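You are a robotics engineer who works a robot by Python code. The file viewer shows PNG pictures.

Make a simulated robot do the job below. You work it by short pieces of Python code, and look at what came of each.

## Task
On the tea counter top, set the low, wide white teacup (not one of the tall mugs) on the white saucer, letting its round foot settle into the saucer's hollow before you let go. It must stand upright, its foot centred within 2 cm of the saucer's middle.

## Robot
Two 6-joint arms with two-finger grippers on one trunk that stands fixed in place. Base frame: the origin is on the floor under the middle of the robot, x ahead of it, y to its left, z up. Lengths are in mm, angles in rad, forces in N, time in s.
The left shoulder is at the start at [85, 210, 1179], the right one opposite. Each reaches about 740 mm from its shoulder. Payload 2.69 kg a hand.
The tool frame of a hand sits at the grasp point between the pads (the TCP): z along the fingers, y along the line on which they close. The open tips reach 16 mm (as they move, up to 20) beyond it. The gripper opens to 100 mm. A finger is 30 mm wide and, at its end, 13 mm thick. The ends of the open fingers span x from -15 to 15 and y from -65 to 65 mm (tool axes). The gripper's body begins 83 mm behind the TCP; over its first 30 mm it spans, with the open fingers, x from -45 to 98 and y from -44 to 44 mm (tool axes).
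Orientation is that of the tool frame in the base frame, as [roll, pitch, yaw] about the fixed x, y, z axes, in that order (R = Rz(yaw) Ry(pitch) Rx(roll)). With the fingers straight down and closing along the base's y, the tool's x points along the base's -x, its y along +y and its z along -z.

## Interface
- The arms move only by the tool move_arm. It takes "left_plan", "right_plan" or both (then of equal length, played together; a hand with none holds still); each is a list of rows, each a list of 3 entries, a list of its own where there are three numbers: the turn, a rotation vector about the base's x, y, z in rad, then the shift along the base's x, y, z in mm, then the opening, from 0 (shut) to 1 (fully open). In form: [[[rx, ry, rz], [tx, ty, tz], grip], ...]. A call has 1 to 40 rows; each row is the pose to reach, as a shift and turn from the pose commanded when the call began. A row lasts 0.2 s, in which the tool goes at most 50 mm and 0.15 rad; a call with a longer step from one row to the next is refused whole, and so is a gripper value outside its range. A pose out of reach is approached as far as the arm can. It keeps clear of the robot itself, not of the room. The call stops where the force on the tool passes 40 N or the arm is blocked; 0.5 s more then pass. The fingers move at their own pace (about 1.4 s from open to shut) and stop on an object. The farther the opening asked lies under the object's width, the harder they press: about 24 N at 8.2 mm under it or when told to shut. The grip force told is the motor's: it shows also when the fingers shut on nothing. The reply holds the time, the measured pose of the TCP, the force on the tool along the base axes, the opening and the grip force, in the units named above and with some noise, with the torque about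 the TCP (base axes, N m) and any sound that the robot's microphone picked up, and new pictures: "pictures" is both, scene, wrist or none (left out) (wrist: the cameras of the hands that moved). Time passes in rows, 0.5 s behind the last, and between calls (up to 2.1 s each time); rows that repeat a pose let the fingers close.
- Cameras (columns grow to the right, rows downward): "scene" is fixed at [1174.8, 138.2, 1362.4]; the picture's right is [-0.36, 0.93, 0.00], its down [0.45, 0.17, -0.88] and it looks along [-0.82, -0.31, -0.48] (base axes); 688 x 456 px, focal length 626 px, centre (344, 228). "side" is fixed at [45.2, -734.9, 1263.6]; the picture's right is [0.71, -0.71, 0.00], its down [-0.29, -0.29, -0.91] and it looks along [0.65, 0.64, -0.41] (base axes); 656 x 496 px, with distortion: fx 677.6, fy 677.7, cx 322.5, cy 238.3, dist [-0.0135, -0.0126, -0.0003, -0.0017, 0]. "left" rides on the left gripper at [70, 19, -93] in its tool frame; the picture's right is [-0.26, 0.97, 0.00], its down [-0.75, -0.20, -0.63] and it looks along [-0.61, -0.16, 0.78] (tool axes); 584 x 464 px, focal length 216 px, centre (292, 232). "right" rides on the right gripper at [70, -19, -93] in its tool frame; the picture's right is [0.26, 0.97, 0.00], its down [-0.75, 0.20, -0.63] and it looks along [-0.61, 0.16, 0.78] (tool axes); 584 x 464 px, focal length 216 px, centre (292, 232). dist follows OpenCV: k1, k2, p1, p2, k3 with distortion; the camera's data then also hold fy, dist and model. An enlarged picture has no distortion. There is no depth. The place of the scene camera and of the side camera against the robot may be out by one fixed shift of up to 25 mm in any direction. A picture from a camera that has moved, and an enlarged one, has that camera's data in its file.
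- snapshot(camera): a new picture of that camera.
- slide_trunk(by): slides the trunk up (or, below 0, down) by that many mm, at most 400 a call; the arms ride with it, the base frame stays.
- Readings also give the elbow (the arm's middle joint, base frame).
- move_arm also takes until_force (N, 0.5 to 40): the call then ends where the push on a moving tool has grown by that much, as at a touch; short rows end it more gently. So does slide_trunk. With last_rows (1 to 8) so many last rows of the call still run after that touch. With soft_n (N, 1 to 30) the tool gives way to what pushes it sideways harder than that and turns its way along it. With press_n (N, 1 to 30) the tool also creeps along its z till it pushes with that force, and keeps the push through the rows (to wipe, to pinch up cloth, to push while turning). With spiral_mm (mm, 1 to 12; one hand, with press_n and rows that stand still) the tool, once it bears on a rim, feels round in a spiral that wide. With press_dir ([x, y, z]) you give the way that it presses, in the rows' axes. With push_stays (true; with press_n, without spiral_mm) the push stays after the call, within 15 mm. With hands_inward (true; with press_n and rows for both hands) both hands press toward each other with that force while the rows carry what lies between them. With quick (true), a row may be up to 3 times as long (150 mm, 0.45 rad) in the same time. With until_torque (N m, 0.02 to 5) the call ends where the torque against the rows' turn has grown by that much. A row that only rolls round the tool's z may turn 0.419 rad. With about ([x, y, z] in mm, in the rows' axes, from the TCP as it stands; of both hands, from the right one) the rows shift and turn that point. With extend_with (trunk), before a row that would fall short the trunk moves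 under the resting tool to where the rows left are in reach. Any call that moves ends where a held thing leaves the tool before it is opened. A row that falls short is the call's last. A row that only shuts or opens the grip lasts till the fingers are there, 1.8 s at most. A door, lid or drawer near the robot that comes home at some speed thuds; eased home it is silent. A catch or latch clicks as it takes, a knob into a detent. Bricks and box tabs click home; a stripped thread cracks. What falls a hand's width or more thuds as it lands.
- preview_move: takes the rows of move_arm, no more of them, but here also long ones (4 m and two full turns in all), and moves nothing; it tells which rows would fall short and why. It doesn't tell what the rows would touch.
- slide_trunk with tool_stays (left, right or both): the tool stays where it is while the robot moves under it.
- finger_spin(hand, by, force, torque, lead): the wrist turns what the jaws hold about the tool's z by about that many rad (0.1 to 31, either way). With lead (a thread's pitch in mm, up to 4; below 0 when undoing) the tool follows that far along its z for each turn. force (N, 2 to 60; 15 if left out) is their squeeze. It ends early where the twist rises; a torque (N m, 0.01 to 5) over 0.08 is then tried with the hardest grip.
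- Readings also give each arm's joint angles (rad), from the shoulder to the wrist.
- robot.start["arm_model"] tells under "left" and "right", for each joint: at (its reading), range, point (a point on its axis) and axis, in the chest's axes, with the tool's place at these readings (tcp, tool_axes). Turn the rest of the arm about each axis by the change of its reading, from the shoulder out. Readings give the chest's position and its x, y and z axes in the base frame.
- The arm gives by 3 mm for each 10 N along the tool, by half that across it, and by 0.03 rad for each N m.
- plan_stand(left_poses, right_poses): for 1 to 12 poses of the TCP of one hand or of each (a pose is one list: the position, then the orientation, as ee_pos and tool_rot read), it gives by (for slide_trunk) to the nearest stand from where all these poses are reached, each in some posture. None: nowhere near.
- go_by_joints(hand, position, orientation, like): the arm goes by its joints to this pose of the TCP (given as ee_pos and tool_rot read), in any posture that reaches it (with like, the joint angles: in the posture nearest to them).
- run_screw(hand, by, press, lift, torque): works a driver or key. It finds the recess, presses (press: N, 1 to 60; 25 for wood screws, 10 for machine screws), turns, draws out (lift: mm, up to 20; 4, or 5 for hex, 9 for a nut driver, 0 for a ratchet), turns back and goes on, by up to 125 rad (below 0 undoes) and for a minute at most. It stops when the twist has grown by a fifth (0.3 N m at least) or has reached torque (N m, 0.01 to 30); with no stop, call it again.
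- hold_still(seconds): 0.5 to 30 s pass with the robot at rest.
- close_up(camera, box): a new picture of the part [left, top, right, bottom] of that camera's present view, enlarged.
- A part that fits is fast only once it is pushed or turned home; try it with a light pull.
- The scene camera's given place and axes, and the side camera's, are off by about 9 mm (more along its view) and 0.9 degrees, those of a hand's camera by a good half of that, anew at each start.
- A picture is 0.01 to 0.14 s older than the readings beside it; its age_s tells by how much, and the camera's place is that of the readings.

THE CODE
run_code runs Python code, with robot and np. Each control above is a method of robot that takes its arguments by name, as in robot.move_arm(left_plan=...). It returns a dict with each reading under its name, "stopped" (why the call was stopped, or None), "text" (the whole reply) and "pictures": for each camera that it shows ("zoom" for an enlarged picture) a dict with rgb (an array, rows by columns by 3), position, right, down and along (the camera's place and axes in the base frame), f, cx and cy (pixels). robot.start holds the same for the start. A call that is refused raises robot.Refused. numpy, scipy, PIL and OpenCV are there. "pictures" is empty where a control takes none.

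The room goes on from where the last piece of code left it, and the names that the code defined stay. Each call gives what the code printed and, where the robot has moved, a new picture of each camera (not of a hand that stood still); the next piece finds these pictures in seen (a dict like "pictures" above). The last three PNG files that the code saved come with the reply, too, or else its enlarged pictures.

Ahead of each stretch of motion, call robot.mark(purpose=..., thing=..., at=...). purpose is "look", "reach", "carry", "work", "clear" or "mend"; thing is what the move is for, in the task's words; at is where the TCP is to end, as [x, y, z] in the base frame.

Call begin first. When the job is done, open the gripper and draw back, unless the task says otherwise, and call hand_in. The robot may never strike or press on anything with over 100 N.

Request:
begin()

```text
The code runs in /workdir/runs/start0.
time: 0.0
left_ee_pos: [561.9, 212.5, 892.4]
left_tool_rot: [-3.141, -0.001, -3.141]
left_wrist_force: [0.1, 0.3, -0.1]
left_moment: [-0.02, -0.03, -0.03]
left_width: 99.9
left_finger_force: 0.1
left_joint angles: [0.93, 0.119, 0.0, 1.121, 0.209, -2.005, 0.237]
left_elbow: [328.0, 204.5, 1022.0]
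right_ee_pos: [268.1, -300.1, 1059.7]
right_tool_rot: [3.141, 0.0, 3.142]
right_wrist_force: [-0.1, -0.1, -0.4]
right_moment: [0.01, 0.0, 0.01]
right_width: 99.9
right_finger_force: 0.0
right_joint angles: [0.012, 2.154, 0.0, 2.238, -1.086, 1.234, -2.559]
right_elbow: [95.3, -451.8, 1327.6]
trunk travel left (down, up): [-729.0, 211.0]
chest position: [0.5, 0.3, 1171.6]
chest axes: [[1.0, -0.0002, -0.0001], [0.0002, 1.0, 0.0001], [0.0001, -0.0001, 1.0]]
at 0 s; pictures: scene, right, left, side
```

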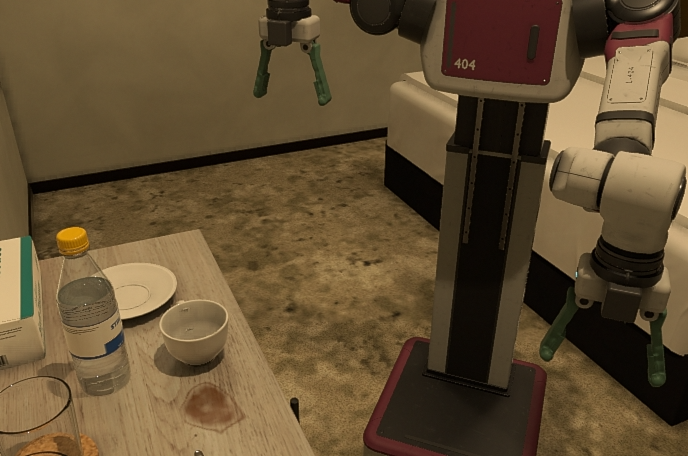

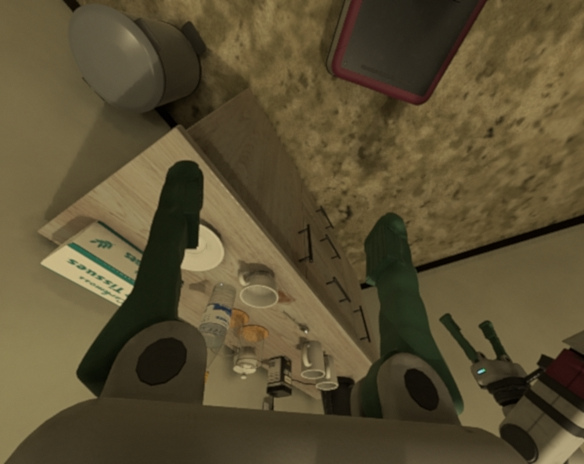

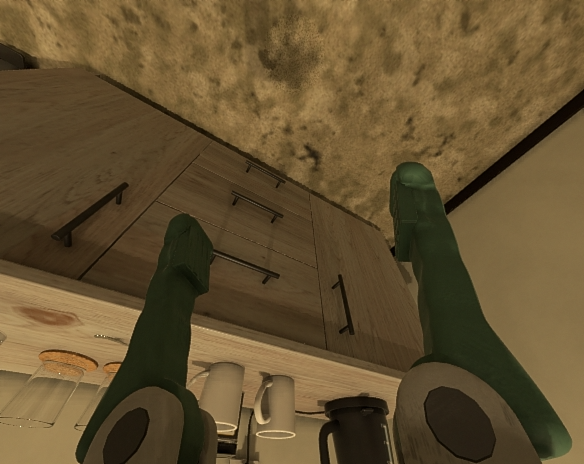

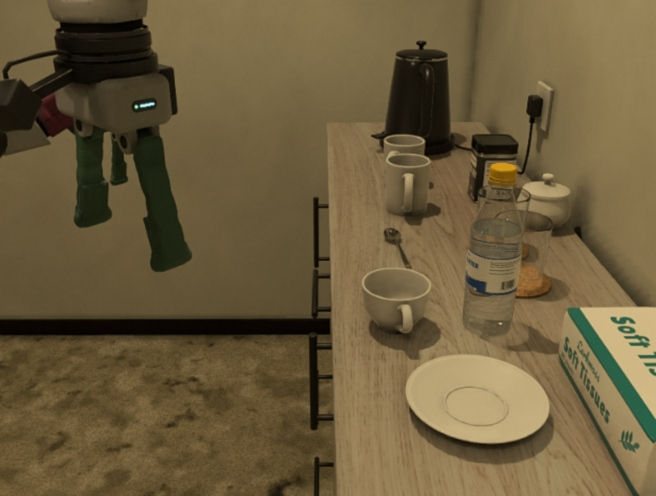

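```python
from PIL import Image
print(robot.start.keys())
for k,p in robot.start['pictures'].items():
    print(k,{a:b for a,b in p.items() if a!='rgb'})
print(robot.start['arm_model'])
z1=robot.close_up(camera='scene',box=[90,240,250,380])['pictures']['zoom']
z2=robot.close_up(camera='side',box=[345,250,465,350])['pictures']['zoom']
z3=robot.close_up(camera='side',box=[390,330,570,465])['pictures']['zoom']
for i,z in enumerate([z1,z2,z3]):
    print({a:b for a,b in z.items() if a!='rgb'}, z['rgb'].shape)
    Image.fromarray(z['rgb']).save(f'z{i}.png')
```

```text
dict_keys(['stopped', 'text', 'time', 'left_ee_pos', 'left_tool_rot', 'left_wrist_force', 'left_moment', 'left_width', 'left_finger_force', 'left_joint angles', 'left_elbow', 'right_ee_pos', 'right_tool_rot', 'right_wrist_force', 'right_moment', 'right_width', 'right_finger_force', 'right_joint angles', 'right_elbow', 'trunk travel left (down, up)', 'chest position', 'chest axes', 'pictures', 'arm_model'])
scene {'position': array([1174.8,  138.2, 1362.4]), 'right': array([-0.3562,  0.9344,  0.    ]), 'down': array([ 0.4483,  0.1709, -0.8774]), 'along': array([-0.8198, -0.3125, -0.4798]), 'f': 626.4, 'cx': 344.0, 'cy': 228.0, 'age_s': 0.059}
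right {'position': array([ 197.3, -318.1, 1151.9]), 'right': array([-2.572e-01,  9.663e-01,  5.000e-04]), 'down': array([0.7499, 0.1993, 0.6307]), 'along': array([ 0.6095,  0.1625, -0.776 ]), 'f': 215.9, 'cx': 292.0, 'cy': 232.0, 'age_s': 0.032}
left {'position': array([490. , 229.4, 985.9]), 'right': array([2.565e-01, 9.666e-01, 1.000e-04]), 'down': array([ 0.7512, -0.1995,  0.6292]), 'along': array([ 0.6082, -0.1613, -0.7772]), 'f': 215.9, 'cx': 292.0, 'cy': 232.0, 'age_s': 0.022}
side {'position': array([  45.2, -734.9, 1263.6]), 'right': array([ 0.7058, -0.7084,  0.    ]), 'down': array([-0.2926, -0.2915, -0.9107]), 'along': array([ 0.6452,  0.6428, -0.413 ]), 'f': 677.6, 'cx': 322.5, 'cy': 238.3, 'fy': 677.7, 'dist': array([-0.0135, -0.0126, -0.0003, -0.0017,  0.    ]), 'model': 'radial', 'age_s': 0.109}
{'left': {'at': [0.93061, 0.11921, 0.0, 1.1198, 0.20944, -2.00608, 0.23771], 'range': [[-1.15192, 2.96706], [-0.40143, 2.56563], [0.0, 0.0], [0.03491, 2.51327], [-2.86234, 2.86234], [-2.00713, 2.00713], [-3.00197, 3.00197]], 'point': [[69.8, 148.1, 0.1], [85.1, 210.1, 7.4], [153.1, 210.3, -45.7], [328.5, 204.1, -148.3], [407.2, 191.0, -140.9], [561.6, 212.3, -73.4], [561.6, 212.3, -128.4]], 'axis': [[0.0, -0.9554, -0.2954], [0.5972, -0.2369, 0.7663], [0.0, 0.0, 0.0], [-0.1441, -0.9715, -0.188], [-0.8814, 0.2124, -0.4219], [-0.2345, -0.9721, 0.0004], [-0.0001, 0.0005, 1.0]], 'slides': [False, False, False, False, False, False, False], 'tcp': [561.6, 212.2, -278.4], 'tool_axes': [[-1.0, -0.001, -0.0001], [-0.001, 1.0, -0.0005], [0.0001, -0.0005, -1.0]]}, 'right': {'at': [0.01257, 2.15339, 0.0, 2.23734, -1.08542, 1.2336, -2.55918], 'range': [[-1.15192, 2.96706], [-0.40143, 2.56563], [0.0, 0.0], [0.03491, 2.51327], [-2.86234, 2.86234], [-2.00713, 2.00713], [-3.00197, 3.00197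]], 'point': [[69.8, -147.9, 0.1], [70.1, -212.1, 0.1], [69.8, -284.2, 47.6], [96.6, -452.2, 158.7], [172.9, -431.1, 145.9], [267.7, -300.5, 93.0], [267.7, -300.5, 38.0]], 'axis': [[0.0, -0.9553, 0.2956], [-0.9999, -0.0037, -0.0122], [0.0, 0.0, 0.0], [-0.0122, 0.5502, 0.8349], [0.7881, 0.5192, -0.3306], [-0.55, 0.8351, 0.0004], [-0.0001, 0.0004, -1.0]], 'slides': [False, False, False, False, False, False, False], 'tcp': [267.7, -300.4, -112.0], 'tool_axes': [[-1.0, 0.0, 0.0001], [0.0, 1.0, 0.0004], [-0.0001, 0.0004, -1.0]]}}
{'position': array([1174.8,  138.2, 1362.4]), 'right': array([-0.3562,  0.9344,  0.    ]), 'down': array([ 0.4483,  0.1709, -0.8774]), 'along': array([-0.8198, -0.3125, -0.4798]), 'f': 2040.4, 'cx': 910.7, 'cy': -39.1, 'age_s': 0.059} (456, 688, 3)
{'position': array([  45.2, -734.9, 1263.6]), 'right': array([ 0.7058, -0.7084,  0.    ]), 'down': array([-0.2926, -0.2915, -0.9107]), 'along': array([ 0.6452,  0.6428, -0.413 ]), 'f': 3392.0, 'cx': -86.1, 'cy': -58.8, 'age_s': 0.109} (502, 656, 3)
{'position': array([  45.2, -734.9, 1263.6]), 'right': array([ 0.7058, -0.7084,  0.    ]), 'down': array([-0.2926, -0.2915, -0.9107]), 'along': array([ 0.6452,  0.6428, -0.413 ]), 'f': 2448.1, 'cx': -244.4, 'cy': -326.9, 'age_s': 0.109} (502, 656, 3)
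at 0 s; pictures: z0.png, z1.png, z2.png
```

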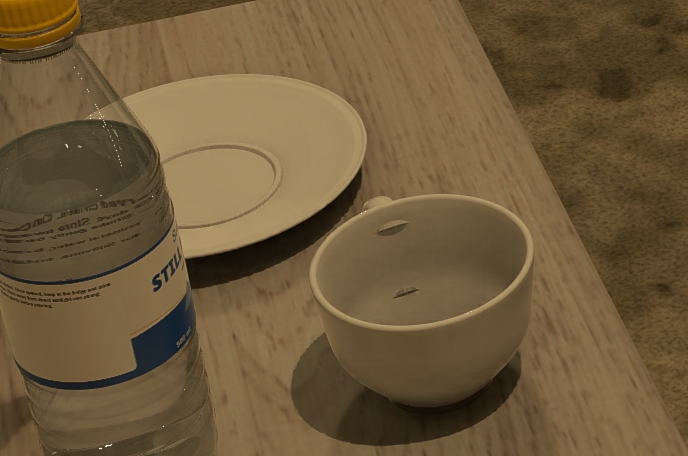

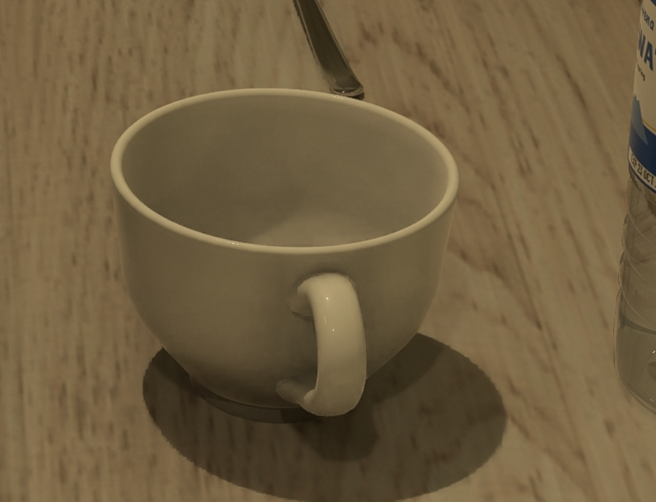

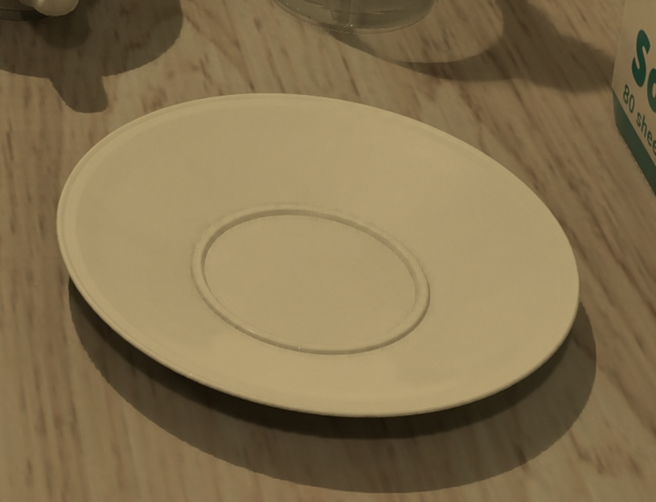

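```python
import cv2
from scipy.optimize import least_squares
def ray(c,u,v):
    d=c['along']+c['right']*(u-c['cx'])/c['f']+c['down']*(v-c['cy'])/c.get('fy',c['f'])
    return np.array(c['position'],float),d/np.linalg.norm(d)
def proj(c,P):
    P=np.atleast_2d(P)-c['position']
    z=P@c['along']
    return np.c_[c['cx']+c['f']*(P@c['right'])/z,c['cy']+c.get('fy',c['f'])*(P@c['down'])/z]
def tri(*obs):
    A=np.zeros((3,3));b=np.zeros(3);R=[ray(*o) for o in obs]
    for o,d in R:
        M=np.eye(3)-np.outer(d,d);A+=M;b+=M@o
    P=np.linalg.solve(A,b)
    return P,[np.linalg.norm(np.cross(P-o,d)) for o,d in R]
def onz(c,u,v,z):
    o,d=ray(c,u,v);return o+d*(z-o[2])/d[2]
S=robot.start['pictures']
print('cup rim',tri((z1,421,262),(z2,285,170)), tri((z1,421,262),(z2,285,170),(S['right'],258,295)))
print('saucer',tri((z1,205,187),(z3,311,279)))
print('cap',tri((S['scene'],72,234),(S['side'],503,167)))
z4=robot.close_up(camera='right',box=[170,215,300,320])['pictures']['zoom']
Image.fromarray(z4['rgb']).save('z4.png')
z5=robot.close_up(camera='scene',box=[230,0,360,120])['pictures']['zoom']
Image.fromarray(z5['rgb']).save('z5.png')
z6=robot.close_up(camera='side',box=[40,110,240,290])['pictures']['zoom']
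Image.fromarray(z6['rgb']).save('z6.png')
```

```text
cup rim (array([ 632.05891743, -278.25851618,  867.06724989]), [np.float64(0.7444720424515837), np.float64(0.7444720424516744)]) (array([ 627.35026002, -282.11101788,  864.20725154]), [np.float64(1.560263743966181), np.float64(5.413010433106134), np.float64(4.978738444047638)])
saucer (array([ 560.70816086, -446.8647583 ,  814.75748294]), [np.float64(0.2738458011944402), np.float64(0.2738458011944313)])
cap (array([ 711.10698382, -362.7517194 , 1019.91031966]), [np.float64(1.385540078123335), np.float64(1.3855400781233258)])
at 0 s; pictures: z4.png, z5.png, z6.png
```

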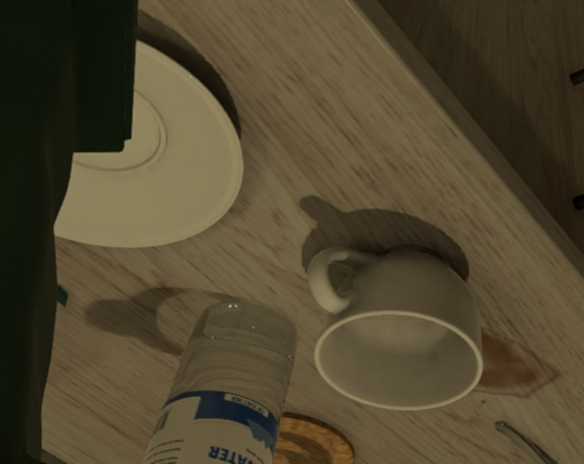

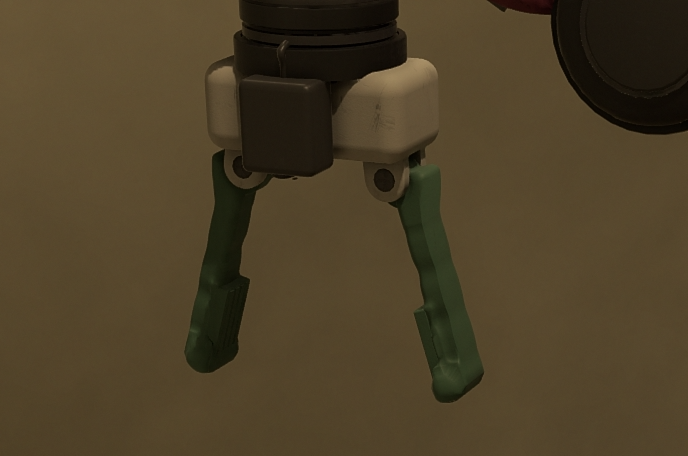

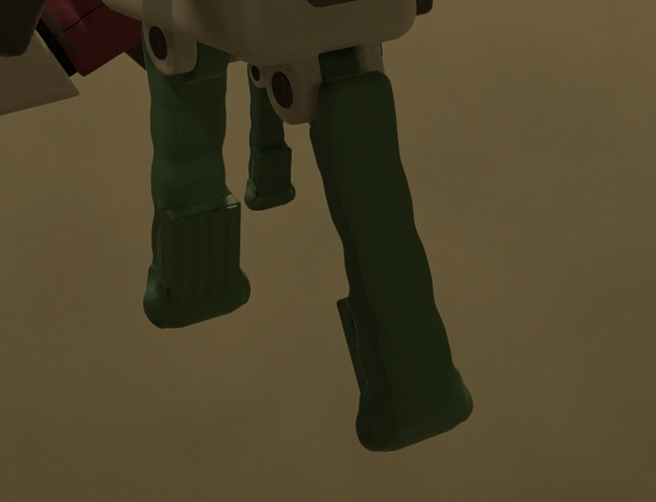

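```python
from scipy.ndimage import map_coordinates, gaussian_filter
def circ(cx,cy,z,r,n=120):
    t=np.linspace(0,2*np.pi,n,endpoint=False)
    return np.c_[cx+r*np.cos(t),cy+r*np.sin(t),np.full(n,z)]
def fitcirc(c,pts,z):
    P=np.array([onz(c,u,v,z) for u,v in pts])[:,:2]
    f=lambda p:np.linalg.norm(P-p[:2],axis=1)-p[2]
    s=least_squares(f,[*P.mean(0),40],loss='soft_l1',f_scale=0.3)
    return s.x,np.std(f(s.x))
def ridge(c,cx,cy,z,r,w=4):
    g=gaussian_filter(c['rgb'].astype(float).mean(2),1.2)
    pts=[]
    for t in np.linspace(0,2*np.pi,90,endpoint=False):
        rr=np.linspace(r-w,r+w,60)
        uv=proj(c,np.c_[cx+rr*np.cos(t),cy+rr*np.sin(t),np.full(60,z)])
        v=map_coordinates(g,[uv[:,1],uv[:,0]],order=1)
        pts.append(uv[np.argmax(v)])
    return np.array(pts)
rim1=[(309,272),(435,194),(534,246),(405,332),(340,226),(490,203),(500,298),(335,313)]
rim2=[(111,163),(255,88),(459,182),(300,254),(150,112),(400,118),(420,228),(170,227)]
rim4=[(314,355),(385,310),(483,365),(410,410),(340,391),(450,325),(462,397),(335,322)]
for nm,c,p in [('scene',z1,rim1),('side',z2,rim2),('right',z4,rim4)]:
    for z in (855,865):
        print(nm,z,fitcirc(c,p,z))
s3=[(57,220),(255,93),(579,285),(380,416),(110,131),(450,137),(540,368),(180,368)]
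s1=[(240,73),(367,140),(200,257),(300,222),(130,95),(330,92),(350,186)]
s4=[(140,42),(243,165),(130,247),(60,238),(200,82),(215,222)]
for nm,c,p in [('scene',z1,s1),('side',z3,s3),('right',z4,s4)]:
    for z in (815,825,835):
        print('saucer',nm,z,fitcirc(c,p,z))
h3=[(203,262),(283,210),(418,293),(330,350),(225,228),(370,231),(400,330),(240,322)]
print('hollow',fitcirc(z3,h3,816))
print('tips',tri((z5,212,366),(z6,415,438)),tri((z5,458,396),(z6,198,318)))
print(proj(z5,[[268,-358.6,1043.7],[268,-241.6,1043.7]]),proj(z6,[[268,-358.6,1043.7],[268,-241.6,1043.7]]))
print(proj(S['scene'],[[561.9,212.5-58.5,876.4],[561.9,212.5+58.5,876.4]]))
print('handle',tri((z1,378,200),(z2,328,283),(z4,322,305)),tri((z1,378,200),(z2,328,283)))
print('bottle base',tri((S['scene'],104,378),(S['side'],488,325)))
```

```text
scene 855 (array([ 615.9402616 , -288.71739027,   44.97146209]), np.float64(0.952901227627245))
scene 865 (array([ 626.95963649, -280.30245787,   44.085261  ]), np.float64(0.9323763663755112))
side 855 (array([ 651.37145013, -263.64833709,   44.07548938]), np.float64(0.514422182428519))
side 865 (array([ 636.53179825, -275.182727  ,   42.99580435]), np.float64(0.5008209952545497))
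right 855 (array([ 640.57804513, -279.67437946,   44.88598957]), np.float64(0.6744492854935864))
right 865 (array([ 625.64513803, -280.97030937,   43.37356151]), np.float64(0.6514662913306144))
saucer scene 815 (array([ 545.0617195 , -463.5840912 ,   78.28553629]), np.float64(0.7156041397140238))
saucer scene 825 (array([ 556.56477398, -452.59048631,   76.85679547]), np.float64(0.7024938059860166))
saucer scene 835 (array([ 568.06782348, -441.59687276,   75.42805279]), np.float64(0.6893837797077846))
saucer side 815 (array([ 576.37712622, -436.89486318,   75.06168079]), np.float64(0.6086296552414228))
saucer side 825 (array([ 564.53473611, -443.53920224,   73.38797549]), np.float64(0.5949638302946625))
saucer side 835 (array([ 552.69243943, -450.1834539 ,   71.71424099]), np.float64(0.5813075847123794))
saucer right 815 (array([ 560.37245713, -451.51513646,   75.61150413]), np.float64(0.15476497020190058))
saucer right 825 (array([ 549.59493567, -447.55466259,   73.36660641]), np.float64(0.15012611116101954))
saucer right 835 (array([ 538.81745983, -443.59421836,   71.12175017]), np.float64(0.14549256791376164))
hollow (array([ 559.53762876, -446.84973545,   30.6827548 ]), np.float64(0.4578284971718343))
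tips (array([ 268.52155268, -359.67287261, 1051.27956636]), [np.float64(2.9696372292851643), np.float64(2.9696372292852464)]) (array([ 270.46108993, -242.56850098, 1049.67656533]), [np.float64(4.612027233836098), np.float64(4.612027233835762)])
[[210.54924986 386.96339883]
 [455.42697861 416.58662768]] [[403.47272512 457.86503289]
 [179.10985652 327.57032008]]
[[543.80871567 360.32101882]
 [652.98950806 385.33483115]]
handle (array([ 595.46072838, -322.59794936,  863.41458932]), [np.float64(1.2951076276155629), np.float64(4.157723983164008), np.float64(3.773112217214601)]) (array([ 599.2803259 , -319.28532244,  865.26022116]), [np.float64(0.29340766582977057), np.float64(0.29340766582978783)])
bottle base (array([ 713.63161181, -365.02485095,  810.3001064 ]), [np.float64(0.6116526566295898), np.float64(0.6116526566294883)])
at 0 s; pictures: none, as the robot has not moved
```

```python
from scipy.spatial.transform import Rotation as Rot
def ease(n):
    t=np.arange(1,n+1)/n
    return 0.5-0.5*np.cos(np.pi*t)
def line(shift,rot,g,n):
    return [[list(map(float,np.array(rot)*s)),list(map(float,np.array(shift)*s)),float(g)] for s in ease(n)]
p0=np.array(robot.start['right_ee_pos'])
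tgt=np.array([627,-280,920.])
d=tgt-p0
plan=[]
for s in ease(14):
    plan.append([[0,0,float(0.38*s)],[float(d[0]*s),float(d[1]*s),float(d[2]*s**1.6)],1.0])
print(robot.preview_move(right_plan=plan)['text'])
print(robot.preview_move(right_plan=plan+[[[0,0,.38],list(np.array(q)-p0),1.0] for q in ([627,-280,858],[627,-280,910],[557,-448,910],[557,-448,862])])['text'])
```

```text
right hand would fall short: row 5, 6, 7, 8, 9, 10, 11, 12, 13, 14 (row 5: joint 2, 6 at its end (1 is at the shoulder); short by 36.0 mm and 0.035 rad; no clear posture reaches the last pose from here; it does with the tool turned by [-0.105, -0.244, 0.0] rad about the base axes; with extend_with the robot looks for a place from which the rows are in reach)
right hand would fall short: row 5, 6, 7, 8, 9, 10, 11, 12, 13, 14, 15, 16, 17, 18 (row 5: joint 2, 6 at its end (1 is at the shoulder); short by 36.0 mm and 0.035 rad; the last pose is in reach with the trunk moved by -50.0 mm; with extend_with the robot looks for a place from which the rows are in reach)
at 0 s; pictures: scene, side
```

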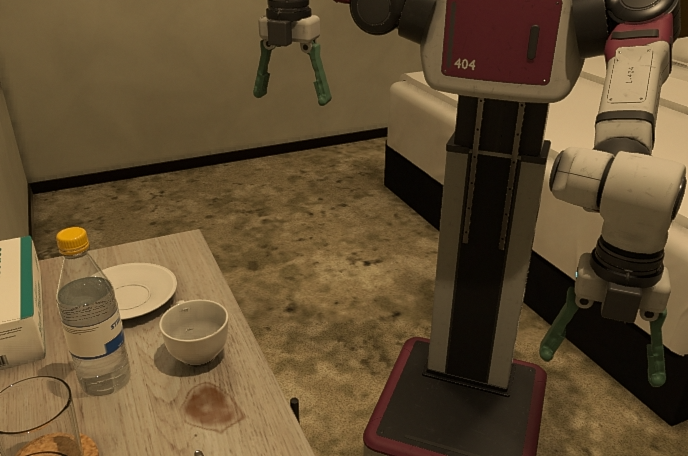

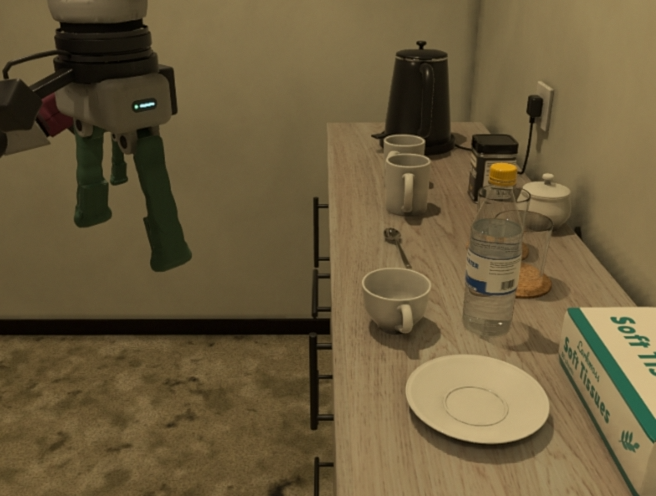

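```python
M=robot.start['arm_model']['right']
def fk(q,M=M):
    Rm=np.eye(3);t=np.zeros(3);pts=[]
    for i in range(7):
        a=np.array(M['axis'][i]);p=np.array(M['point'][i])
        pts.append(Rm@p+t)
        if np.linalg.norm(a)<.5: continue
        Ri=Rot.from_rotvec(a/np.linalg.norm(a)*(q[i]-M['at'][i])).as_matrix()
        t=Rm@(p-Ri@p)+t;Rm=Rm@Ri
    return Rm@np.array(M['tcp'])+t,Rm@np.array(M['tool_axes']).T,np.array(pts)
idx=[0,1,3,4,5,6]
lo=np.array(M['range'])[idx,0];hi=np.array(M['range'])[idx,1]
def full(x):
    q=np.zeros(7);q[idx]=x;return q
def ik(P,Rt,chest,q0,lim=True):
    def f(x):
        p,R_,_=fk(full(x))
        return np.r_[p+[0.5,0.3,chest]-P,200*Rot.from_matrix(R_@Rt.T).as_rotvec()]
    x0=np.array(q0)[idx]
    s=least_squares(f,np.clip(x0,lo+1e-4,hi-1e-4) if lim else x0,bounds=(lo,hi) if lim else (-np.inf,np.inf))
    return full(s.x),np.linalg.norm(s.fun)
R0=np.diag([-1.,1,-1])
def Rz(a): return Rot.from_rotvec([0,0,a]).as_matrix()
Rt=Rz(.38)@R0
e=list(Rot.from_matrix(Rt).as_euler('xyz'))
print(robot.plan_stand(right_poses=[list(p)+e for p in ([627,-280,915],[627,-280,858],[557,-448,915],[557,-448,862])])['text'])
rng=np.random.default_rng(0)
np.set_printoptions(precision=3,suppress=True,linewidth=150)
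for chest in (1171.6,1100,1050,1000,950):
    for P in ([627,-280,915],[627,-280,858],[557,-448,915],[557,-448,862]):
        sols=[]
        for k in range(14):
            q,err=ik(np.array(P),Rt,chest,full(rng.uniform(lo,hi)) if k else M['at'])
            if err<.5 and not any(np.abs(q-s).max()<.05 for s in sols): sols.append(q)
        print(chest,P,[ (s,(fk(s)[2][3]+[0,0,chest]).round()) for s in sols])
```

```text
by: None
1171.6 [627, -280, 915] []
1171.6 [627, -280, 858] []
1171.6 [557, -448, 915] [(array([ 1.121,  0.614,  0.   ,  0.463,  0.425, -1.684, -0.639]), array([ 345., -322., 1118.]))]
1171.6 [557, -448, 862] []
1100 [627, -280, 915] []
1100 [627, -280, 858] []
1100 [557, -448, 915] [(array([ 1.185,  0.668,  0.   ,  0.603,  0.441, -1.89 , -0.606]), array([ 346., -330., 1070.])), (array([ 1.288,  0.86 ,  0.   ,  0.197, -2.736,  1.683,  2.222]), array([ 330., -366., 1119.]))]
1100 [557, -448, 862] [(array([ 1.117,  0.63 ,  0.   ,  0.542,  0.436, -1.758, -0.619]), array([ 344., -326., 1048.]))]
1050 [627, -280, 915] []
1050 [627, -280, 858] []
1050 [557, -448, 915] [(array([ 1.323,  0.692,  0.   ,  0.504,  0.399, -1.936, -0.64 ]), array([ 353., -324., 1060.]))]
1050 [557, -448, 862] [(array([ 1.282,  0.858,  0.   ,  0.197, -2.733,  1.678,  2.222]), array([ 330., -366., 1067.])), (array([ 1.179,  0.666,  0.   ,  0.604,  0.441, -1.884, -0.606]), array([ 346., -330., 1018.]))]
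1000 [627, -280, 915] []
1000 [627, -280, 858] []
1000 [557, -448, 915] []
1000 [557, -448, 862] [(array([ 1.312,  0.691,  0.   ,  0.517,  0.403, -1.937, -0.636]), array([ 352., -325., 1006.])), (array([ 1.512,  0.68 ,  0.   ,  0.087,  0.303, -1.712, -0.734]), array([ 357., -305., 1060.]))]
950 [627, -280, 915] []
950 [627, -280, 858] []
950 [557, -448, 915] []
950 [557, -448, 862] []
at 0 s; pictures: scene, side
```

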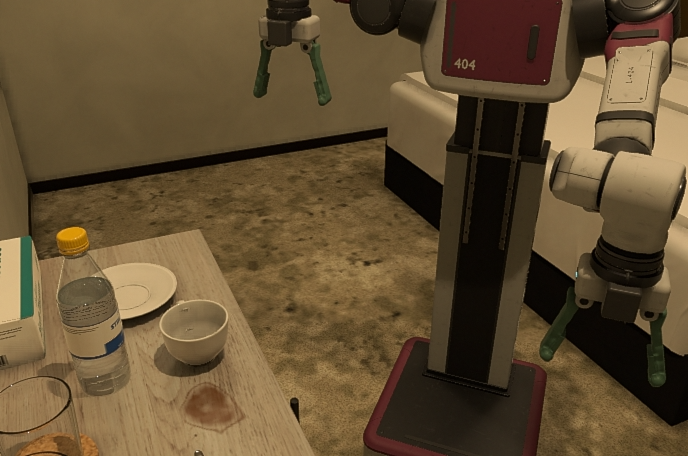

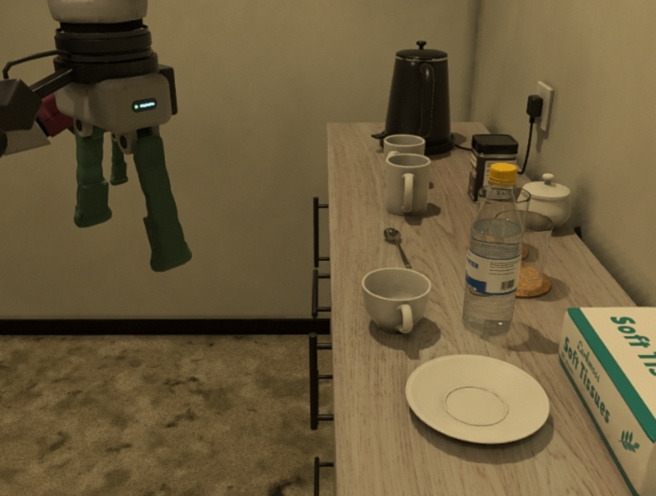

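```python
def Ry(a): return Rot.from_rotvec([0,a,0]).as_matrix()
for tilt in (20,25,30,35,40):
  for yaw in (0.3,):
    Rt=Rz(yaw)@Ry(-np.radians(tilt))@R0
    q=np.array([1.0,.5,0,.9,.4,-1.6,-.6])
    for P in ([600,-288,915],[627,-280,858],[627,-280,905],[557,-448,905],[557,-448,862],[510,-462,950]):
        q,err=ik(np.array(P),Rt,1171.6,q)
        print(tilt,P,q,round(err,1),(fk(q)[2][3]+[0,0,1171.6]).round())
Rt=Rz(.3)@Ry(-np.radians(30))@R0
rv=Rot.from_matrix(Rt@R0.T).as_rotvec()
tgt=np.array([600,-288,915.])
q=np.array(M['at'])
for s in ease(14):
    q,err=ik(p0+(tgt-p0)*s,Rot.from_rotvec(rv*s).as_matrix()@R0,1171.6,q)
    print(round(s,2),q,round(err,1))
print(robot.preview_move(right_plan=line(tgt-p0,rv,1,14))['text'])
for u,v in [(200,230),(313,455)]: print(onz(S['scene'],u,v,808))
```

```text
20 [600, -288, 915] [ 0.799  0.357  0.     1.34   0.445 -1.769 -0.111] 0.0 [ 308. -279. 1010.]
20 [627, -280, 858] [ 0.857  0.292  0.     0.997  0.378 -1.498 -0.203] 0.0 [ 320. -257. 1017.]
20 [627, -280, 905] [ 0.894  0.325  0.     1.111  0.406 -1.644 -0.16 ] 0.0 [ 326. -264. 1029.]
20 [557, -448, 905] [ 0.671  0.751  0.     1.225  0.807 -1.624 -0.317] 0.0 [ 264. -385. 1035.]
20 [557, -448, 862] [ 0.644  0.695  0.     1.128  0.761 -1.515 -0.38 ] 0.0 [ 263. -375. 1021.]
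20 [510, -462, 950] [ 0.52   0.959  0.     1.539  1.043 -1.703 -0.145] 0.0 [ 216. -434. 1051.]
25 [600, -288, 915] [ 0.733  0.369  0.     1.439  0.469 -1.711 -0.093] 0.0 [ 295. -287.  996.]
25 [627, -280, 858] [ 0.78   0.299  0.     1.123  0.399 -1.459 -0.189] 0.0 [ 305. -265. 1000.]
25 [627, -280, 905] [ 0.82   0.334  0.     1.232  0.429 -1.601 -0.142] 0.0 [ 313. -272. 1012.]
25 [557, -448, 905] [ 0.595  0.785  0.     1.315  0.876 -1.538 -0.285] 0.0 [ 246. -397. 1028.]
25 [557, -448, 862] [ 0.568  0.724  0.     1.22   0.827 -1.438 -0.355] 0.0 [ 244. -385. 1013.]
25 [510, -462, 950] [ 0.44   1.01   0.     1.603  1.108 -1.574 -0.118] 0.0 [ 196. -446. 1052.]
30 [600, -288, 915] [ 0.67   0.38   0.     1.522  0.489 -1.641 -0.08 ] 0.0 [ 281. -294.  984.]
30 [627, -280, 858] [ 0.71   0.305  0.     1.223  0.419 -1.402 -0.181] 0.0 [ 291. -271.  985.]
30 [627, -280, 905] [ 0.752  0.342  0.     1.33   0.45  -1.543 -0.129] 0.0 [ 299. -279.  998.]
30 [557, -448, 905] [ 0.523  0.817  0.     1.387  0.937 -1.438 -0.263] 0.0 [ 228. -407. 1022.]
30 [557, -448, 862] [ 0.499  0.75   0.     1.292  0.888 -1.347 -0.34 ] 0.0 [ 227. -394. 1006.]
30 [510, -462, 950] [ 0.361  1.057  0.     1.656  1.16  -1.434 -0.101] 0.0 [ 176. -455. 1054.]
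35 [600, -288, 915] [ 0.609  0.39   0.     1.592  0.505 -1.559 -0.071] 0.0 [ 267. -300.  973.]
35 [627, -280, 858] [ 0.647  0.31   0.     1.302  0.439 -1.331 -0.179] 0.0 [ 277. -276.  973.]
35 [627, -280, 905] [ 0.689  0.349  0.     1.411  0.467 -1.471 -0.12 ] 0.0 [ 286. -285.  985.]
35 [557, -448, 905] [ 0.454  0.844  0.     1.444  0.989 -1.328 -0.252] 0.0 [ 211. -416. 1018.]
35 [557, -448, 862] [ 0.435  0.772  0.     1.347  0.943 -1.245 -0.337] 0.0 [ 211. -402. 1001.]
35 [510, -462, 950] [ 0.283  1.099  0.     1.698  1.202 -1.287 -0.093] 0.0 [ 158. -464. 1057.]
40 [600, -288, 915] [ 0.551  0.397  0.     1.648  0.518 -1.468 -0.067] 0.0 [ 253. -306.  963.]
40 [627, -280, 858] [ 0.588  0.313  0.     1.364  0.458 -1.248 -0.182] 0.0 [ 263. -281.  962.]
40 [627, -280, 905] [ 0.629  0.354  0.     1.476  0.483 -1.388 -0.117] 0.0 [ 272. -290.  973.]
40 [557, -448, 905] [ 0.39   0.867  0.     1.487  1.036 -1.211 -0.251] 0.0 [ 195. -423. 1014.]
40 [557, -448, 862] [ 0.376  0.79   0.     1.387  0.996 -1.137 -0.345] 0.0 [ 196. -408.  997.]
40 [510, -462, 950] [ 0.207  1.133  0.     1.731  1.236 -1.138 -0.093] 0.0 [ 141. -470. 1060.]
0.01 [-0.017  2.183  0.     2.23  -1.076  1.191 -2.581] 0.0
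0.05 [-0.099  2.262  0.     2.205 -1.044  1.076 -2.644] 0.0
0.11 [-0.214  2.366  0.     2.165 -0.986  0.918 -2.736] 0.0
0.19 [-0.345  2.476  0.     2.112 -0.893  0.744 -2.858] 0.0
0.28 [-0.473  2.566  0.     2.054 -0.773  0.576 -3.002] 2.1
0.39 [-0.54   2.566  0.     2.045 -0.808  0.404 -3.002] 21.2
0.5 [-0.614  2.566  0.     2.031 -0.851  0.225 -3.002] 43.1
0.61 [-0.685  2.566  0.     2.01  -0.897  0.058 -3.002] 67.0
0.72 [-0.747  2.566  0.     1.983 -0.942 -0.082 -3.002] 92.0
0.81 [-0.796  2.566  0.     1.955 -0.98  -0.187 -3.002] 116.1
0.89 [-0.831  2.566  0.     1.93  -1.009 -0.262 -3.002] 137.4
0.95 [-0.854  2.566  0.     1.911 -1.029 -0.311 -3.002] 154.1
0.99 [-0.866  2.566  0.     1.899 -1.041 -0.339 -3.002] 164.8
1.0 [-0.871  2.566  0.     1.895 -1.045 -0.347 -3.002] 168.4
right hand would fall short: row 6, 7, 8, 9, 10, 11, 12, 13, 14 (row 6: joint 2, 6 at its end (1 is at the shoulder); short by 40.0 mm and 0.07 rad; another posture of the arm reaches the last pose; with extend_with the robot looks for a place from which the rows are in reach)
[ 328.747 -466.927  808.   ]
[730.234 -68.067 808.   ]
at 0 s; pictures: scene, side
```

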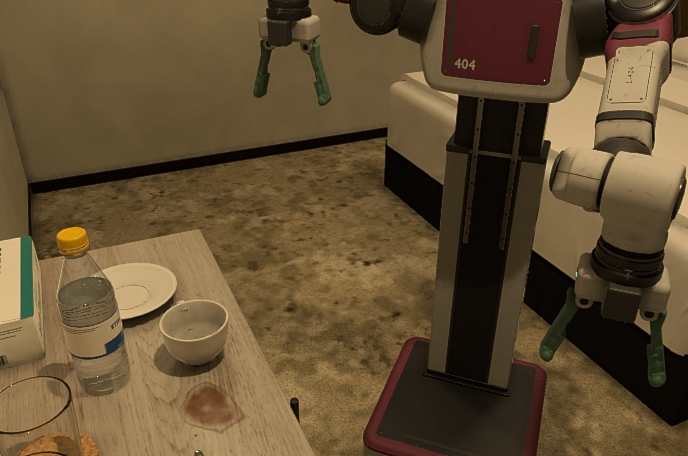

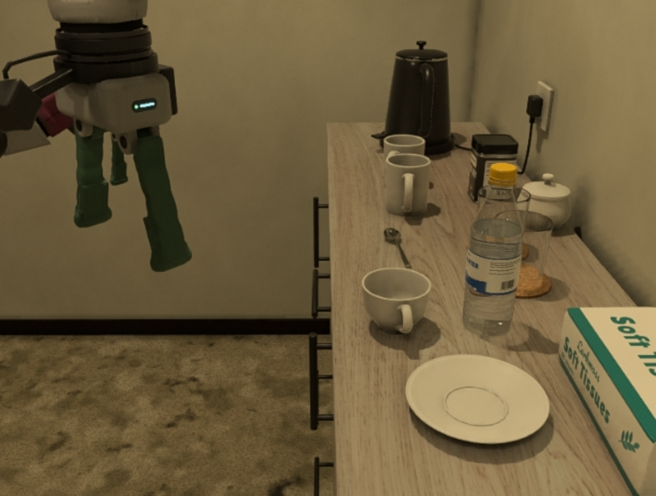

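```python
Rt=Rz(.35)@Ry(-np.radians(25))@R0
cup=np.array([628,-280,863.])
pre=cup-Rt[:,2]*65
print(pre)
qg,err=ik(pre,Rt,1171.6,[.73,.37,0,1.44,.47,-1.7,-.1]);print(qg,err)
q0=np.array(M['at'])
def show(q0,qg):
    for s in np.linspace(0,1,16):
        p,R_,pts=fk(q0+(qg-q0)*s);p=p+[0,0,1171.6]
        dd=(pre-p0)/np.linalg.norm(pre-p0)
        print(round(s,2),p.round(),R_[:,2],'off',np.linalg.norm(np.cross(p-p0,dd)).round(),'elbow',(pts[3]+[0,0,1171.6]).round(),'wrist',(pts[5]+[0,0,1171.6]).round())
show(q0,qg)
qg2=qg.copy();qg2[4]-=np.pi;qg2[5]*=-1
print(qg2);show(q0,qg2)
```

```text
[ 602.195 -289.419  921.91 ]
[ 0.752  0.391  0.     1.425  0.511 -1.72  -0.137] 4.047065260026797e-13
0.0 [ 268. -300. 1060.] [-0.  0. -1.] off 0.0 elbow [  97. -452. 1330.] wrist [ 268. -300. 1265.]
0.07 [ 315. -255. 1082.] [ 0.191  0.295 -0.936] off 58.0 elbow [  96. -469. 1302.] wrist [ 276. -316. 1273.]
0.13 [ 362. -224. 1125.] [ 0.378  0.531 -0.758] off 121.0 elbow [  98. -482. 1273.] wrist [ 284. -333. 1280.]
0.2 [ 405. -213. 1181.] [ 0.544  0.674 -0.5  ] off 185.0 elbow [ 103. -491. 1242.] wrist [ 293. -351. 1284.]
0.27 [ 441. -225. 1241.] [ 0.677  0.707 -0.206] off 245.0 elbow [ 112. -496. 1211.] wrist [ 303. -370. 1284.]
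0.33 [ 472. -259. 1294.] [0.774 0.629 0.071] off 297.0 elbow [ 123. -497. 1180.] wrist [ 313. -388. 1280.]
0.4 [ 499. -311. 1331.] [0.841 0.46  0.286] off 339.0 elbow [ 138. -493. 1151.] wrist [ 326. -405. 1272.]
0.47 [ 522. -371. 1344.] [0.883 0.234 0.406] off 367.0 elbow [ 154. -486. 1123.] wrist [ 341. -419. 1260.]
0.53 [ 545. -430. 1330.] [ 0.911 -0.004  0.413] off 380.0 elbow [ 172. -474. 1097.] wrist [ 358. -430. 1245.]
0.6 [ 568. -478. 1291.] [ 0.926 -0.211  0.312] off 376.0 elbow [ 192. -458. 1073.] wrist [ 378. -435. 1227.]
0.67 [ 591. -506. 1232.] [ 0.929 -0.35   0.123] off 354.0 elbow [ 212. -438. 1053.] wrist [ 400. -434. 1207.]
0.73 [ 611. -508. 1161.] [ 0.91  -0.397 -0.12 ] off 312.0 elbow [ 232. -414. 1036.] wrist [ 424. -427. 1186.]
0.8 [ 625. -484. 1086.] [ 0.858 -0.349 -0.378] off 251.0 elbow [ 251. -388. 1022.] wrist [ 449. -412. 1164.]
0.87 [ 630. -434. 1018.] [ 0.759 -0.22  -0.613] off 175.0 elbow [ 269. -358. 1012.] wrist [ 474. -389. 1143.]
0.93 [ 623. -367.  961.] [ 0.606 -0.042 -0.795] off 89.0 elbow [ 285. -326. 1006.] wrist [ 498. -358. 1124.]
1.0 [ 602. -290.  922.] [ 0.397  0.145 -0.906] off 0.0 elbow [ 299. -292. 1003.] wrist [ 520. -319. 1108.]
[ 0.752  0.391  0.     1.425 -2.63   1.72  -0.137]
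0.0 [ 268. -300. 1060.] [-0.  0. -1.] off 0.0 elbow [  97. -452. 1330.] wrist [ 268. -300. 1265.]
0.07 [ 294. -313. 1058.] [ 0.1    0.019 -0.995] off 16.0 elbow [  96. -469. 1302.] wrist [ 274. -317. 1262.]
0.13 [ 320. -324. 1056.] [ 0.192  0.035 -0.981] off 30.0 elbow [  98. -482. 1273.] wrist [ 281. -331. 1257.]
0.2 [ 346. -335. 1052.] [ 0.274  0.048 -0.961] off 43.0 elbow [ 103. -491. 1242.] wrist [ 290. -344. 1249.]
0.27 [ 372. -343. 1048.] [ 0.345  0.059 -0.937] off 54.0 elbow [ 112. -496. 1211.] wrist [ 301. -355. 1240.]
0.33 [ 397. -350. 1042.] [ 0.404  0.067 -0.912] off 62.0 elbow [ 123. -497. 1180.] wrist [ 314. -364. 1229.]
0.4 [ 421. -354. 1034.] [ 0.451  0.073 -0.89 ] off 67.0 elbow [ 138. -493. 1151.] wrist [ 329. -369. 1216.]
0.47 [ 445. -354. 1024.] [ 0.485  0.079 -0.871] off 68.0 elbow [ 154. -486. 1123.] wrist [ 345. -370. 1203.]
0.53 [ 468. -350. 1013.] [ 0.508  0.084 -0.857] off 65.0 elbow [ 172. -474. 1097.] wrist [ 364. -367. 1189.]
0.6 [ 490. -341. 1000.] [ 0.52  0.09 -0.85] off 56.0 elbow [ 192. -458. 1073.] wrist [ 383. -360. 1175.]
0.67 [ 510. -327.  987.] [ 0.521  0.098 -0.848] off 43.0 elbow [ 212. -438. 1053.] wrist [ 404. -347. 1161.]
0.73 [ 529. -308.  974.] [ 0.512  0.107 -0.852] off 26.0 elbow [ 232. -414. 1036.] wrist [ 424. -330. 1148.]
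0.8 [ 546. -283.  960.] [ 0.495  0.118 -0.861] off 16.0 elbow [ 251. -388. 1022.] wrist [ 445. -307. 1137.]
0.87 [ 560. -253.  948.] [ 0.469  0.129 -0.874] off 39.0 elbow [ 269. -358. 1012.] wrist [ 464. -279. 1127.]
0.93 [ 570. -218.  937.] [ 0.436  0.138 -0.889] off 72.0 elbow [ 285. -326. 1006.] wrist [ 481. -246. 1120.]
1.0 [ 576. -179.  928.] [ 0.397  0.145 -0.906] off 111.0 elbow [ 299. -292. 1003.] wrist [ 495. -209. 1114.]
at 0 s; pictures: none, as the robot has not moved
```

```python
for tilt in (20,25,32):
 for yaw in (.35,.6):
  for flip in (0,1):
    Rt=Rz(yaw)@Ry(-np.radians(tilt))@R0@Rz(np.pi*flip)
    print('tilt',tilt,'yaw',yaw,'flip',flip)
    for P in (cup-Rt[:,2]*65,cup,[557,-448,910],[557,-448,865]):
        sols=[]
        for k in range(25):
            x=rng.uniform(lo,hi);x[4]=abs(x[4])
            q,err=ik(np.array(P),Rt,1171.6,full(x))
            if err<.5 and q[5]>0 and not any(np.abs(q-s).max()<.05 for s in sols): sols.append(q)
        print('  ',np.round(P),[ (s,(fk(s)[2][3]+[0,0,1171.6]).round()) for s in sols])
```

```text
tilt 20 yaw 0.35 flip 0
   [ 607. -288.  924.] [(array([ 0.865,  0.602,  0.   ,  0.993, -2.483,  1.59 ,  2.746]), array([ 311., -338., 1053.]))]
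   [ 628. -280.  863.] [(array([ 0.9  ,  0.516,  0.   ,  0.7  , -2.543,  1.351,  2.634]), array([ 322., -314., 1051.]))]
   [ 557 -448  910] [(array([ 0.735,  0.911,  0.   ,  0.762, -2.189,  1.46 ,  2.391]), array([ 261., -415., 1076.]))]
   [ 557 -448  865] [(array([ 0.707,  0.855,  0.   ,  0.663, -2.202,  1.346,  2.321]), array([ 262., -405., 1060.]))]
tilt 20 yaw 0.35 flip 1
   [ 607. -288.  924.] [(array([ 0.865,  0.602,  0.   ,  0.993, -2.483,  1.59 , -0.396]), array([ 311., -338., 1053.]))]
   [ 628. -280.  863.] [(array([ 0.9  ,  0.516,  0.   ,  0.701, -2.543,  1.351, -0.507]), array([ 322., -314., 1051.]))]
   [ 557 -448  910] [(array([ 0.734,  0.911,  0.   ,  0.763, -2.189,  1.46 , -0.75 ]), array([ 261., -415., 1076.]))]
   [ 557 -448  865] [(array([ 0.707,  0.855,  0.   ,  0.663, -2.202,  1.346, -0.82 ]), array([ 262., -405., 1060.]))]
tilt 20 yaw 0.6 flip 0
   [ 610. -293.  924.] [(array([ 0.912,  0.623,  0.   ,  0.841, -2.404,  1.569,  2.424]), array([ 317., -340., 1067.]))]
   [ 628. -280.  863.] [(array([ 0.959,  0.532,  0.   ,  0.533, -2.457,  1.329,  2.3  ]), array([ 330., -314., 1067.]))]
   [ 557 -448  910] [(array([ 0.812,  0.906,  0.   ,  0.586, -2.164,  1.484,  2.045]), array([ 274., -409., 1090.]))]
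   [ 557 -448  865] [(array([ 0.8  ,  0.852,  0.   ,  0.454, -2.172,  1.363,  1.955]), array([ 278., -399., 1078.]))]
tilt 20 yaw 0.6 flip 1
   [ 610. -293.  924.] [(array([ 0.911,  0.623,  0.   ,  0.842, -2.404,  1.569, -0.717]), array([ 317., -340., 1067.]))]
   [ 628. -280.  863.] [(array([ 0.959,  0.532,  0.   ,  0.534, -2.457,  1.33 , -0.841]), array([ 330., -314., 1067.]))]
   [ 557 -448  910] [(array([ 0.812,  0.906,  0.   ,  0.587, -2.164,  1.484, -1.097]), array([ 274., -409., 1089.]))]
   [ 557 -448  865] [(array([ 0.8  ,  0.852,  0.   ,  0.455, -2.172,  1.363, -1.186]), array([ 278., -399., 1078.]))]
tilt 25 yaw 0.35 flip 0
   [ 602. -289.  922.] [(array([ 0.777,  0.629,  0.   ,  1.108, -2.415,  1.527,  2.774]), array([ 294., -351., 1037.]))]
   [ 628. -280.  863.] [(array([ 0.82 ,  0.53 ,  0.   ,  0.817, -2.484,  1.304,  2.649]), array([ 307., -323., 1034.]))]
   [ 557 -448  910] [(array([ 0.66 ,  0.932,  0.   ,  0.829, -2.085,  1.385,  2.396]), array([ 246., -422., 1067.]))]
   [ 557 -448  865] [(array([ 0.632,  0.872,  0.   ,  0.732, -2.098,  1.279,  2.317]), array([ 246., -413., 1050.]))]
tilt 25 yaw 0.35 flip 1
   [ 602. -289.  922.] [(array([ 0.777,  0.629,  0.   ,  1.108, -2.415,  1.527, -0.368]), array([ 294., -351., 1037.]))]
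   [ 628. -280.  863.] [(array([ 0.82 ,  0.53 ,  0.   ,  0.817, -2.484,  1.305, -0.492]), array([ 307., -323., 1034.]))]
   [ 557 -448  910] [(array([ 0.66 ,  0.932,  0.   ,  0.829, -2.085,  1.385, -0.745]), array([ 246., -422., 1067.]))]
   [ 557 -448  865] [(array([ 0.632,  0.871,  0.   ,  0.733, -2.098,  1.279, -0.824]), array([ 246., -413., 1050.]))]
tilt 25 yaw 0.6 flip 0
   [ 605. -296.  922.] [(array([ 0.828,  0.653,  0.   ,  0.935, -2.306,  1.511,  2.435]), array([ 301., -353., 1052.]))]
   [ 628. -280.  863.] [(array([ 0.88 ,  0.548,  0.   ,  0.641, -2.37 ,  1.296,  2.301]), array([ 317., -324., 1050.]))]
   [ 557 -448  910] [(array([ 0.749,  0.923,  0.   ,  0.628, -2.045,  1.433,  2.03 ]), array([ 262., -416., 1081.]))]
   [ 557 -448  865] [(array([ 0.736,  0.866,  0.   ,  0.501, -2.051,  1.324,  1.931]), array([ 266., -406., 1068.]))]
tilt 25 yaw 0.6 flip 1
   [ 605. -296.  922.] [(array([ 0.828,  0.653,  0.   ,  0.936, -2.307,  1.511, -0.706]), array([ 301., -353., 1052.]))]
   [ 628. -280.  863.] [(array([ 0.88 ,  0.548,  0.   ,  0.641, -2.37 ,  1.296, -0.84 ]), array([ 317., -324., 1050.]))]
   [ 557 -448  910] [(array([ 0.748,  0.923,  0.   ,  0.629, -2.045,  1.434, -1.111]), array([ 262., -416., 1081.]))]
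   [ 557 -448  865] [(array([ 0.736,  0.866,  0.   ,  0.501, -2.051,  1.324, -1.21 ]), array([ 266., -406., 1068.]))]
tilt 32 yaw 0.35 flip 0
   [ 596. -292.  918.] [(array([ 0.661,  0.663,  0.   ,  1.233, -2.329,  1.408,  2.798]), array([ 268., -366., 1019.]))]
   [ 628. -280.  863.] [(array([ 0.723,  0.545,  0.   ,  0.933, -2.404,  1.209,  2.652]), array([ 288., -334., 1015.]))]
   [ 557 -448  910] [(array([ 0.562,  0.954,  0.   ,  0.9  , -1.946,  1.265,  2.381]), array([ 225., -431., 1056.]))]
   [ 557 -448  865] [(array([ 0.538,  0.886,  0.   ,  0.8  , -1.955,  1.17 ,  2.286]), array([ 226., -420., 1038.]))]
tilt 32 yaw 0.35 flip 1
   [ 596. -292.  918.] [(array([ 0.661,  0.662,  0.   ,  1.233, -2.329,  1.408, -0.344]), array([ 268., -366., 1019.]))]
   [ 628. -280.  863.] [(array([ 0.723,  0.545,  0.   ,  0.934, -2.404,  1.209, -0.489]), array([ 288., -334., 1014.]))]
   [ 557 -448  910] [(array([ 0.561,  0.954,  0.   ,  0.9  , -1.946,  1.265, -0.76 ]), array([ 225., -431., 1056.]))]
   [ 557 -448  865] [(array([ 0.538,  0.886,  0.   ,  0.801, -1.955,  1.17 , -0.855]), array([ 226., -420., 1038.]))]
tilt 32 yaw 0.6 flip 0
   [ 600. -299.  918.] [(array([ 0.718,  0.689,  0.   ,  1.03 , -2.175,  1.404,  2.429]), array([ 278., -369., 1034.]))]
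   [ 628. -280.  863.] [(array([ 0.787,  0.566,  0.   ,  0.738, -2.246,  1.219,  2.278]), array([ 299., -335., 1031.]))]
   [ 557 -448  910] [(array([ 0.667,  0.939,  0.   ,  0.665, -1.881,  1.356,  1.99 ]), array([ 246., -423., 1069.]))]
   [ 557 -448  865] [(array([ 0.66 ,  0.876,  0.   ,  0.535, -1.883,  1.262,  1.873]), array([ 251., -412., 1056.]))]
tilt 32 yaw 0.6 flip 1
   [ 600. -299.  918.] [(array([ 0.718,  0.689,  0.   ,  1.031, -2.175,  1.404, -0.713]), array([ 278., -369., 1034.]))]
   [ 628. -280.  863.] [(array([ 0.787,  0.566,  0.   ,  0.738, -2.246,  1.219, -0.863]), array([ 299., -335., 1031.]))]
   [ 557 -448  910] [(array([ 0.667,  0.939,  0.   ,  0.666, -1.881,  1.356, -1.151]), array([ 246., -423., 1069.]))]
   [ 557 -448  865] [(array([ 0.659,  0.876,  0.   ,  0.535, -1.883,  1.262, -1.268]), array([ 251., -412., 1056.]))]
at 0 s; pictures: none, as the robot has not moved
```

```python
Rt=Rz(.35)@Ry(-np.radians(25))@R0@Rz(np.pi)
pre=cup-Rt[:,2]*62
qg,err=ik(pre,Rt,1171.6,[0.777,0.629,0,1.108,-2.415,1.527,-0.368]);print(pre,qg,err)
show(q0,qg)
pa,Ra,_=fk(q0)
plan=[]
for s in ease(32):
    p,R_,_=fk(q0+(qg-q0)*s)
    plan.append([list(map(float,Rot.from_matrix(R_@Ra.T).as_rotvec())),list(map(float,p-pa)),1.0])
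def steps(plan):
    r=[Rot.identity()]+[Rot.from_rotvec(x[0]) for x in plan];t=np.array([[0,0,0]]+[x[1] for x in plan])
    return np.array([(r[i+1]*r[i].inv()).magnitude() for i in range(len(plan))]),np.linalg.norm(np.diff(t,axis=0),axis=1)
print(steps(plan),plan[-1])
print(robot.preview_move(right_plan=plan)['text'])
```

```text
[ 603.386 -288.985  919.191] [ 0.777  0.624  0.     1.098 -2.419  1.518 -0.373] 1.360054673531872e-11
0.0 [ 268. -300. 1060.] [-0.  0. -1.] off 0.0 elbow [  97. -452. 1330.] wrist [ 268. -300. 1265.]
0.07 [ 301. -314. 1063.] [ 0.116  0.021 -0.993] off 22.0 elbow [  95. -467. 1306.] wrist [ 277. -319. 1267.]
0.13 [ 332. -329. 1067.] [ 0.221  0.038 -0.975] off 43.0 elbow [  97. -478. 1281.] wrist [ 287. -336. 1267.]
0.2 [ 361. -343. 1070.] [ 0.313  0.05  -0.948] off 64.0 elbow [ 101. -487. 1255.] wrist [ 297. -354. 1264.]
0.27 [ 389. -358. 1071.] [ 0.391  0.058 -0.918] off 84.0 elbow [ 109. -493. 1229.] wrist [ 309. -370. 1259.]
0.33 [ 415. -372. 1070.] [ 0.455  0.062 -0.888] off 101.0 elbow [ 119. -496. 1202.] wrist [ 322. -385. 1252.]
0.4 [ 440. -384. 1066.] [ 0.504  0.064 -0.862] off 114.0 elbow [ 131. -495. 1177.] wrist [ 337. -397. 1242.]
0.47 [ 464. -394. 1059.] [ 0.538  0.064 -0.84 ] off 124.0 elbow [ 146. -492. 1153.] wrist [ 353. -407. 1231.]
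0.53 [ 486. -400. 1048.] [ 0.56   0.066 -0.826] off 129.0 elbow [ 162. -484. 1130.] wrist [ 371. -413. 1217.]
0.6 [ 508. -401. 1034.] [ 0.569  0.069 -0.82 ] off 128.0 elbow [ 181. -474. 1109.] wrist [ 391. -415. 1202.]
0.67 [ 528. -397. 1018.] [ 0.566  0.076 -0.821] off 122.0 elbow [ 200. -460. 1090.] wrist [ 412. -413. 1186.]
0.73 [ 547. -388.  999.] [ 0.552  0.086 -0.829] off 109.0 elbow [ 219. -444. 1074.] wrist [ 434. -405. 1169.]
0.8 [ 565. -372.  979.] [ 0.527  0.099 -0.844] off 91.0 elbow [ 239. -424. 1060.] wrist [ 457. -392. 1152.]
0.87 [ 581. -350.  959.] [ 0.493  0.114 -0.863] off 66.0 elbow [ 259. -401. 1050.] wrist [ 480. -374. 1135.]
0.93 [ 593. -322.  938.] [ 0.449  0.13  -0.884] off 36.0 elbow [ 277. -377. 1042.] wrist [ 501. -349. 1120.]
1.0 [ 603. -289.  919.] [ 0.397  0.145 -0.906] off 0.0 elbow [ 294. -350. 1037.] wrist [ 522. -319. 1105.]
(array([0.007, 0.022, 0.037, 0.051, 0.065, 0.079, 0.092, 0.104, 0.115, 0.126, 0.135, 0.142, 0.148, 0.152, 0.154, 0.155, 0.153, 0.149, 0.144, 0.137,
       0.128, 0.119, 0.108, 0.097, 0.086, 0.074, 0.062, 0.051, 0.039, 0.028, 0.017, 0.006]), array([ 1.31 ,  3.91 ,  6.452,  8.896, 11.199, 13.317, 15.203, 16.815, 18.113, 19.069, 19.674, 19.94 , 19.913, 19.67 , 19.316, 18.972, 18.746,
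       18.7  , 18.824, 19.045, 19.241, 19.282, 19.053, 18.473, 17.498, 16.117, 14.349, 12.234,  9.826,  7.186,  4.378,  1.47 ])) [[0.6053335317469253, 0.10759156985778197, -2.731543728852634], [335.18624409211435, 11.115277728829255, -140.40891720372753], 1.0]
every row is in reach
at 0 s; pictures: scene, side
```

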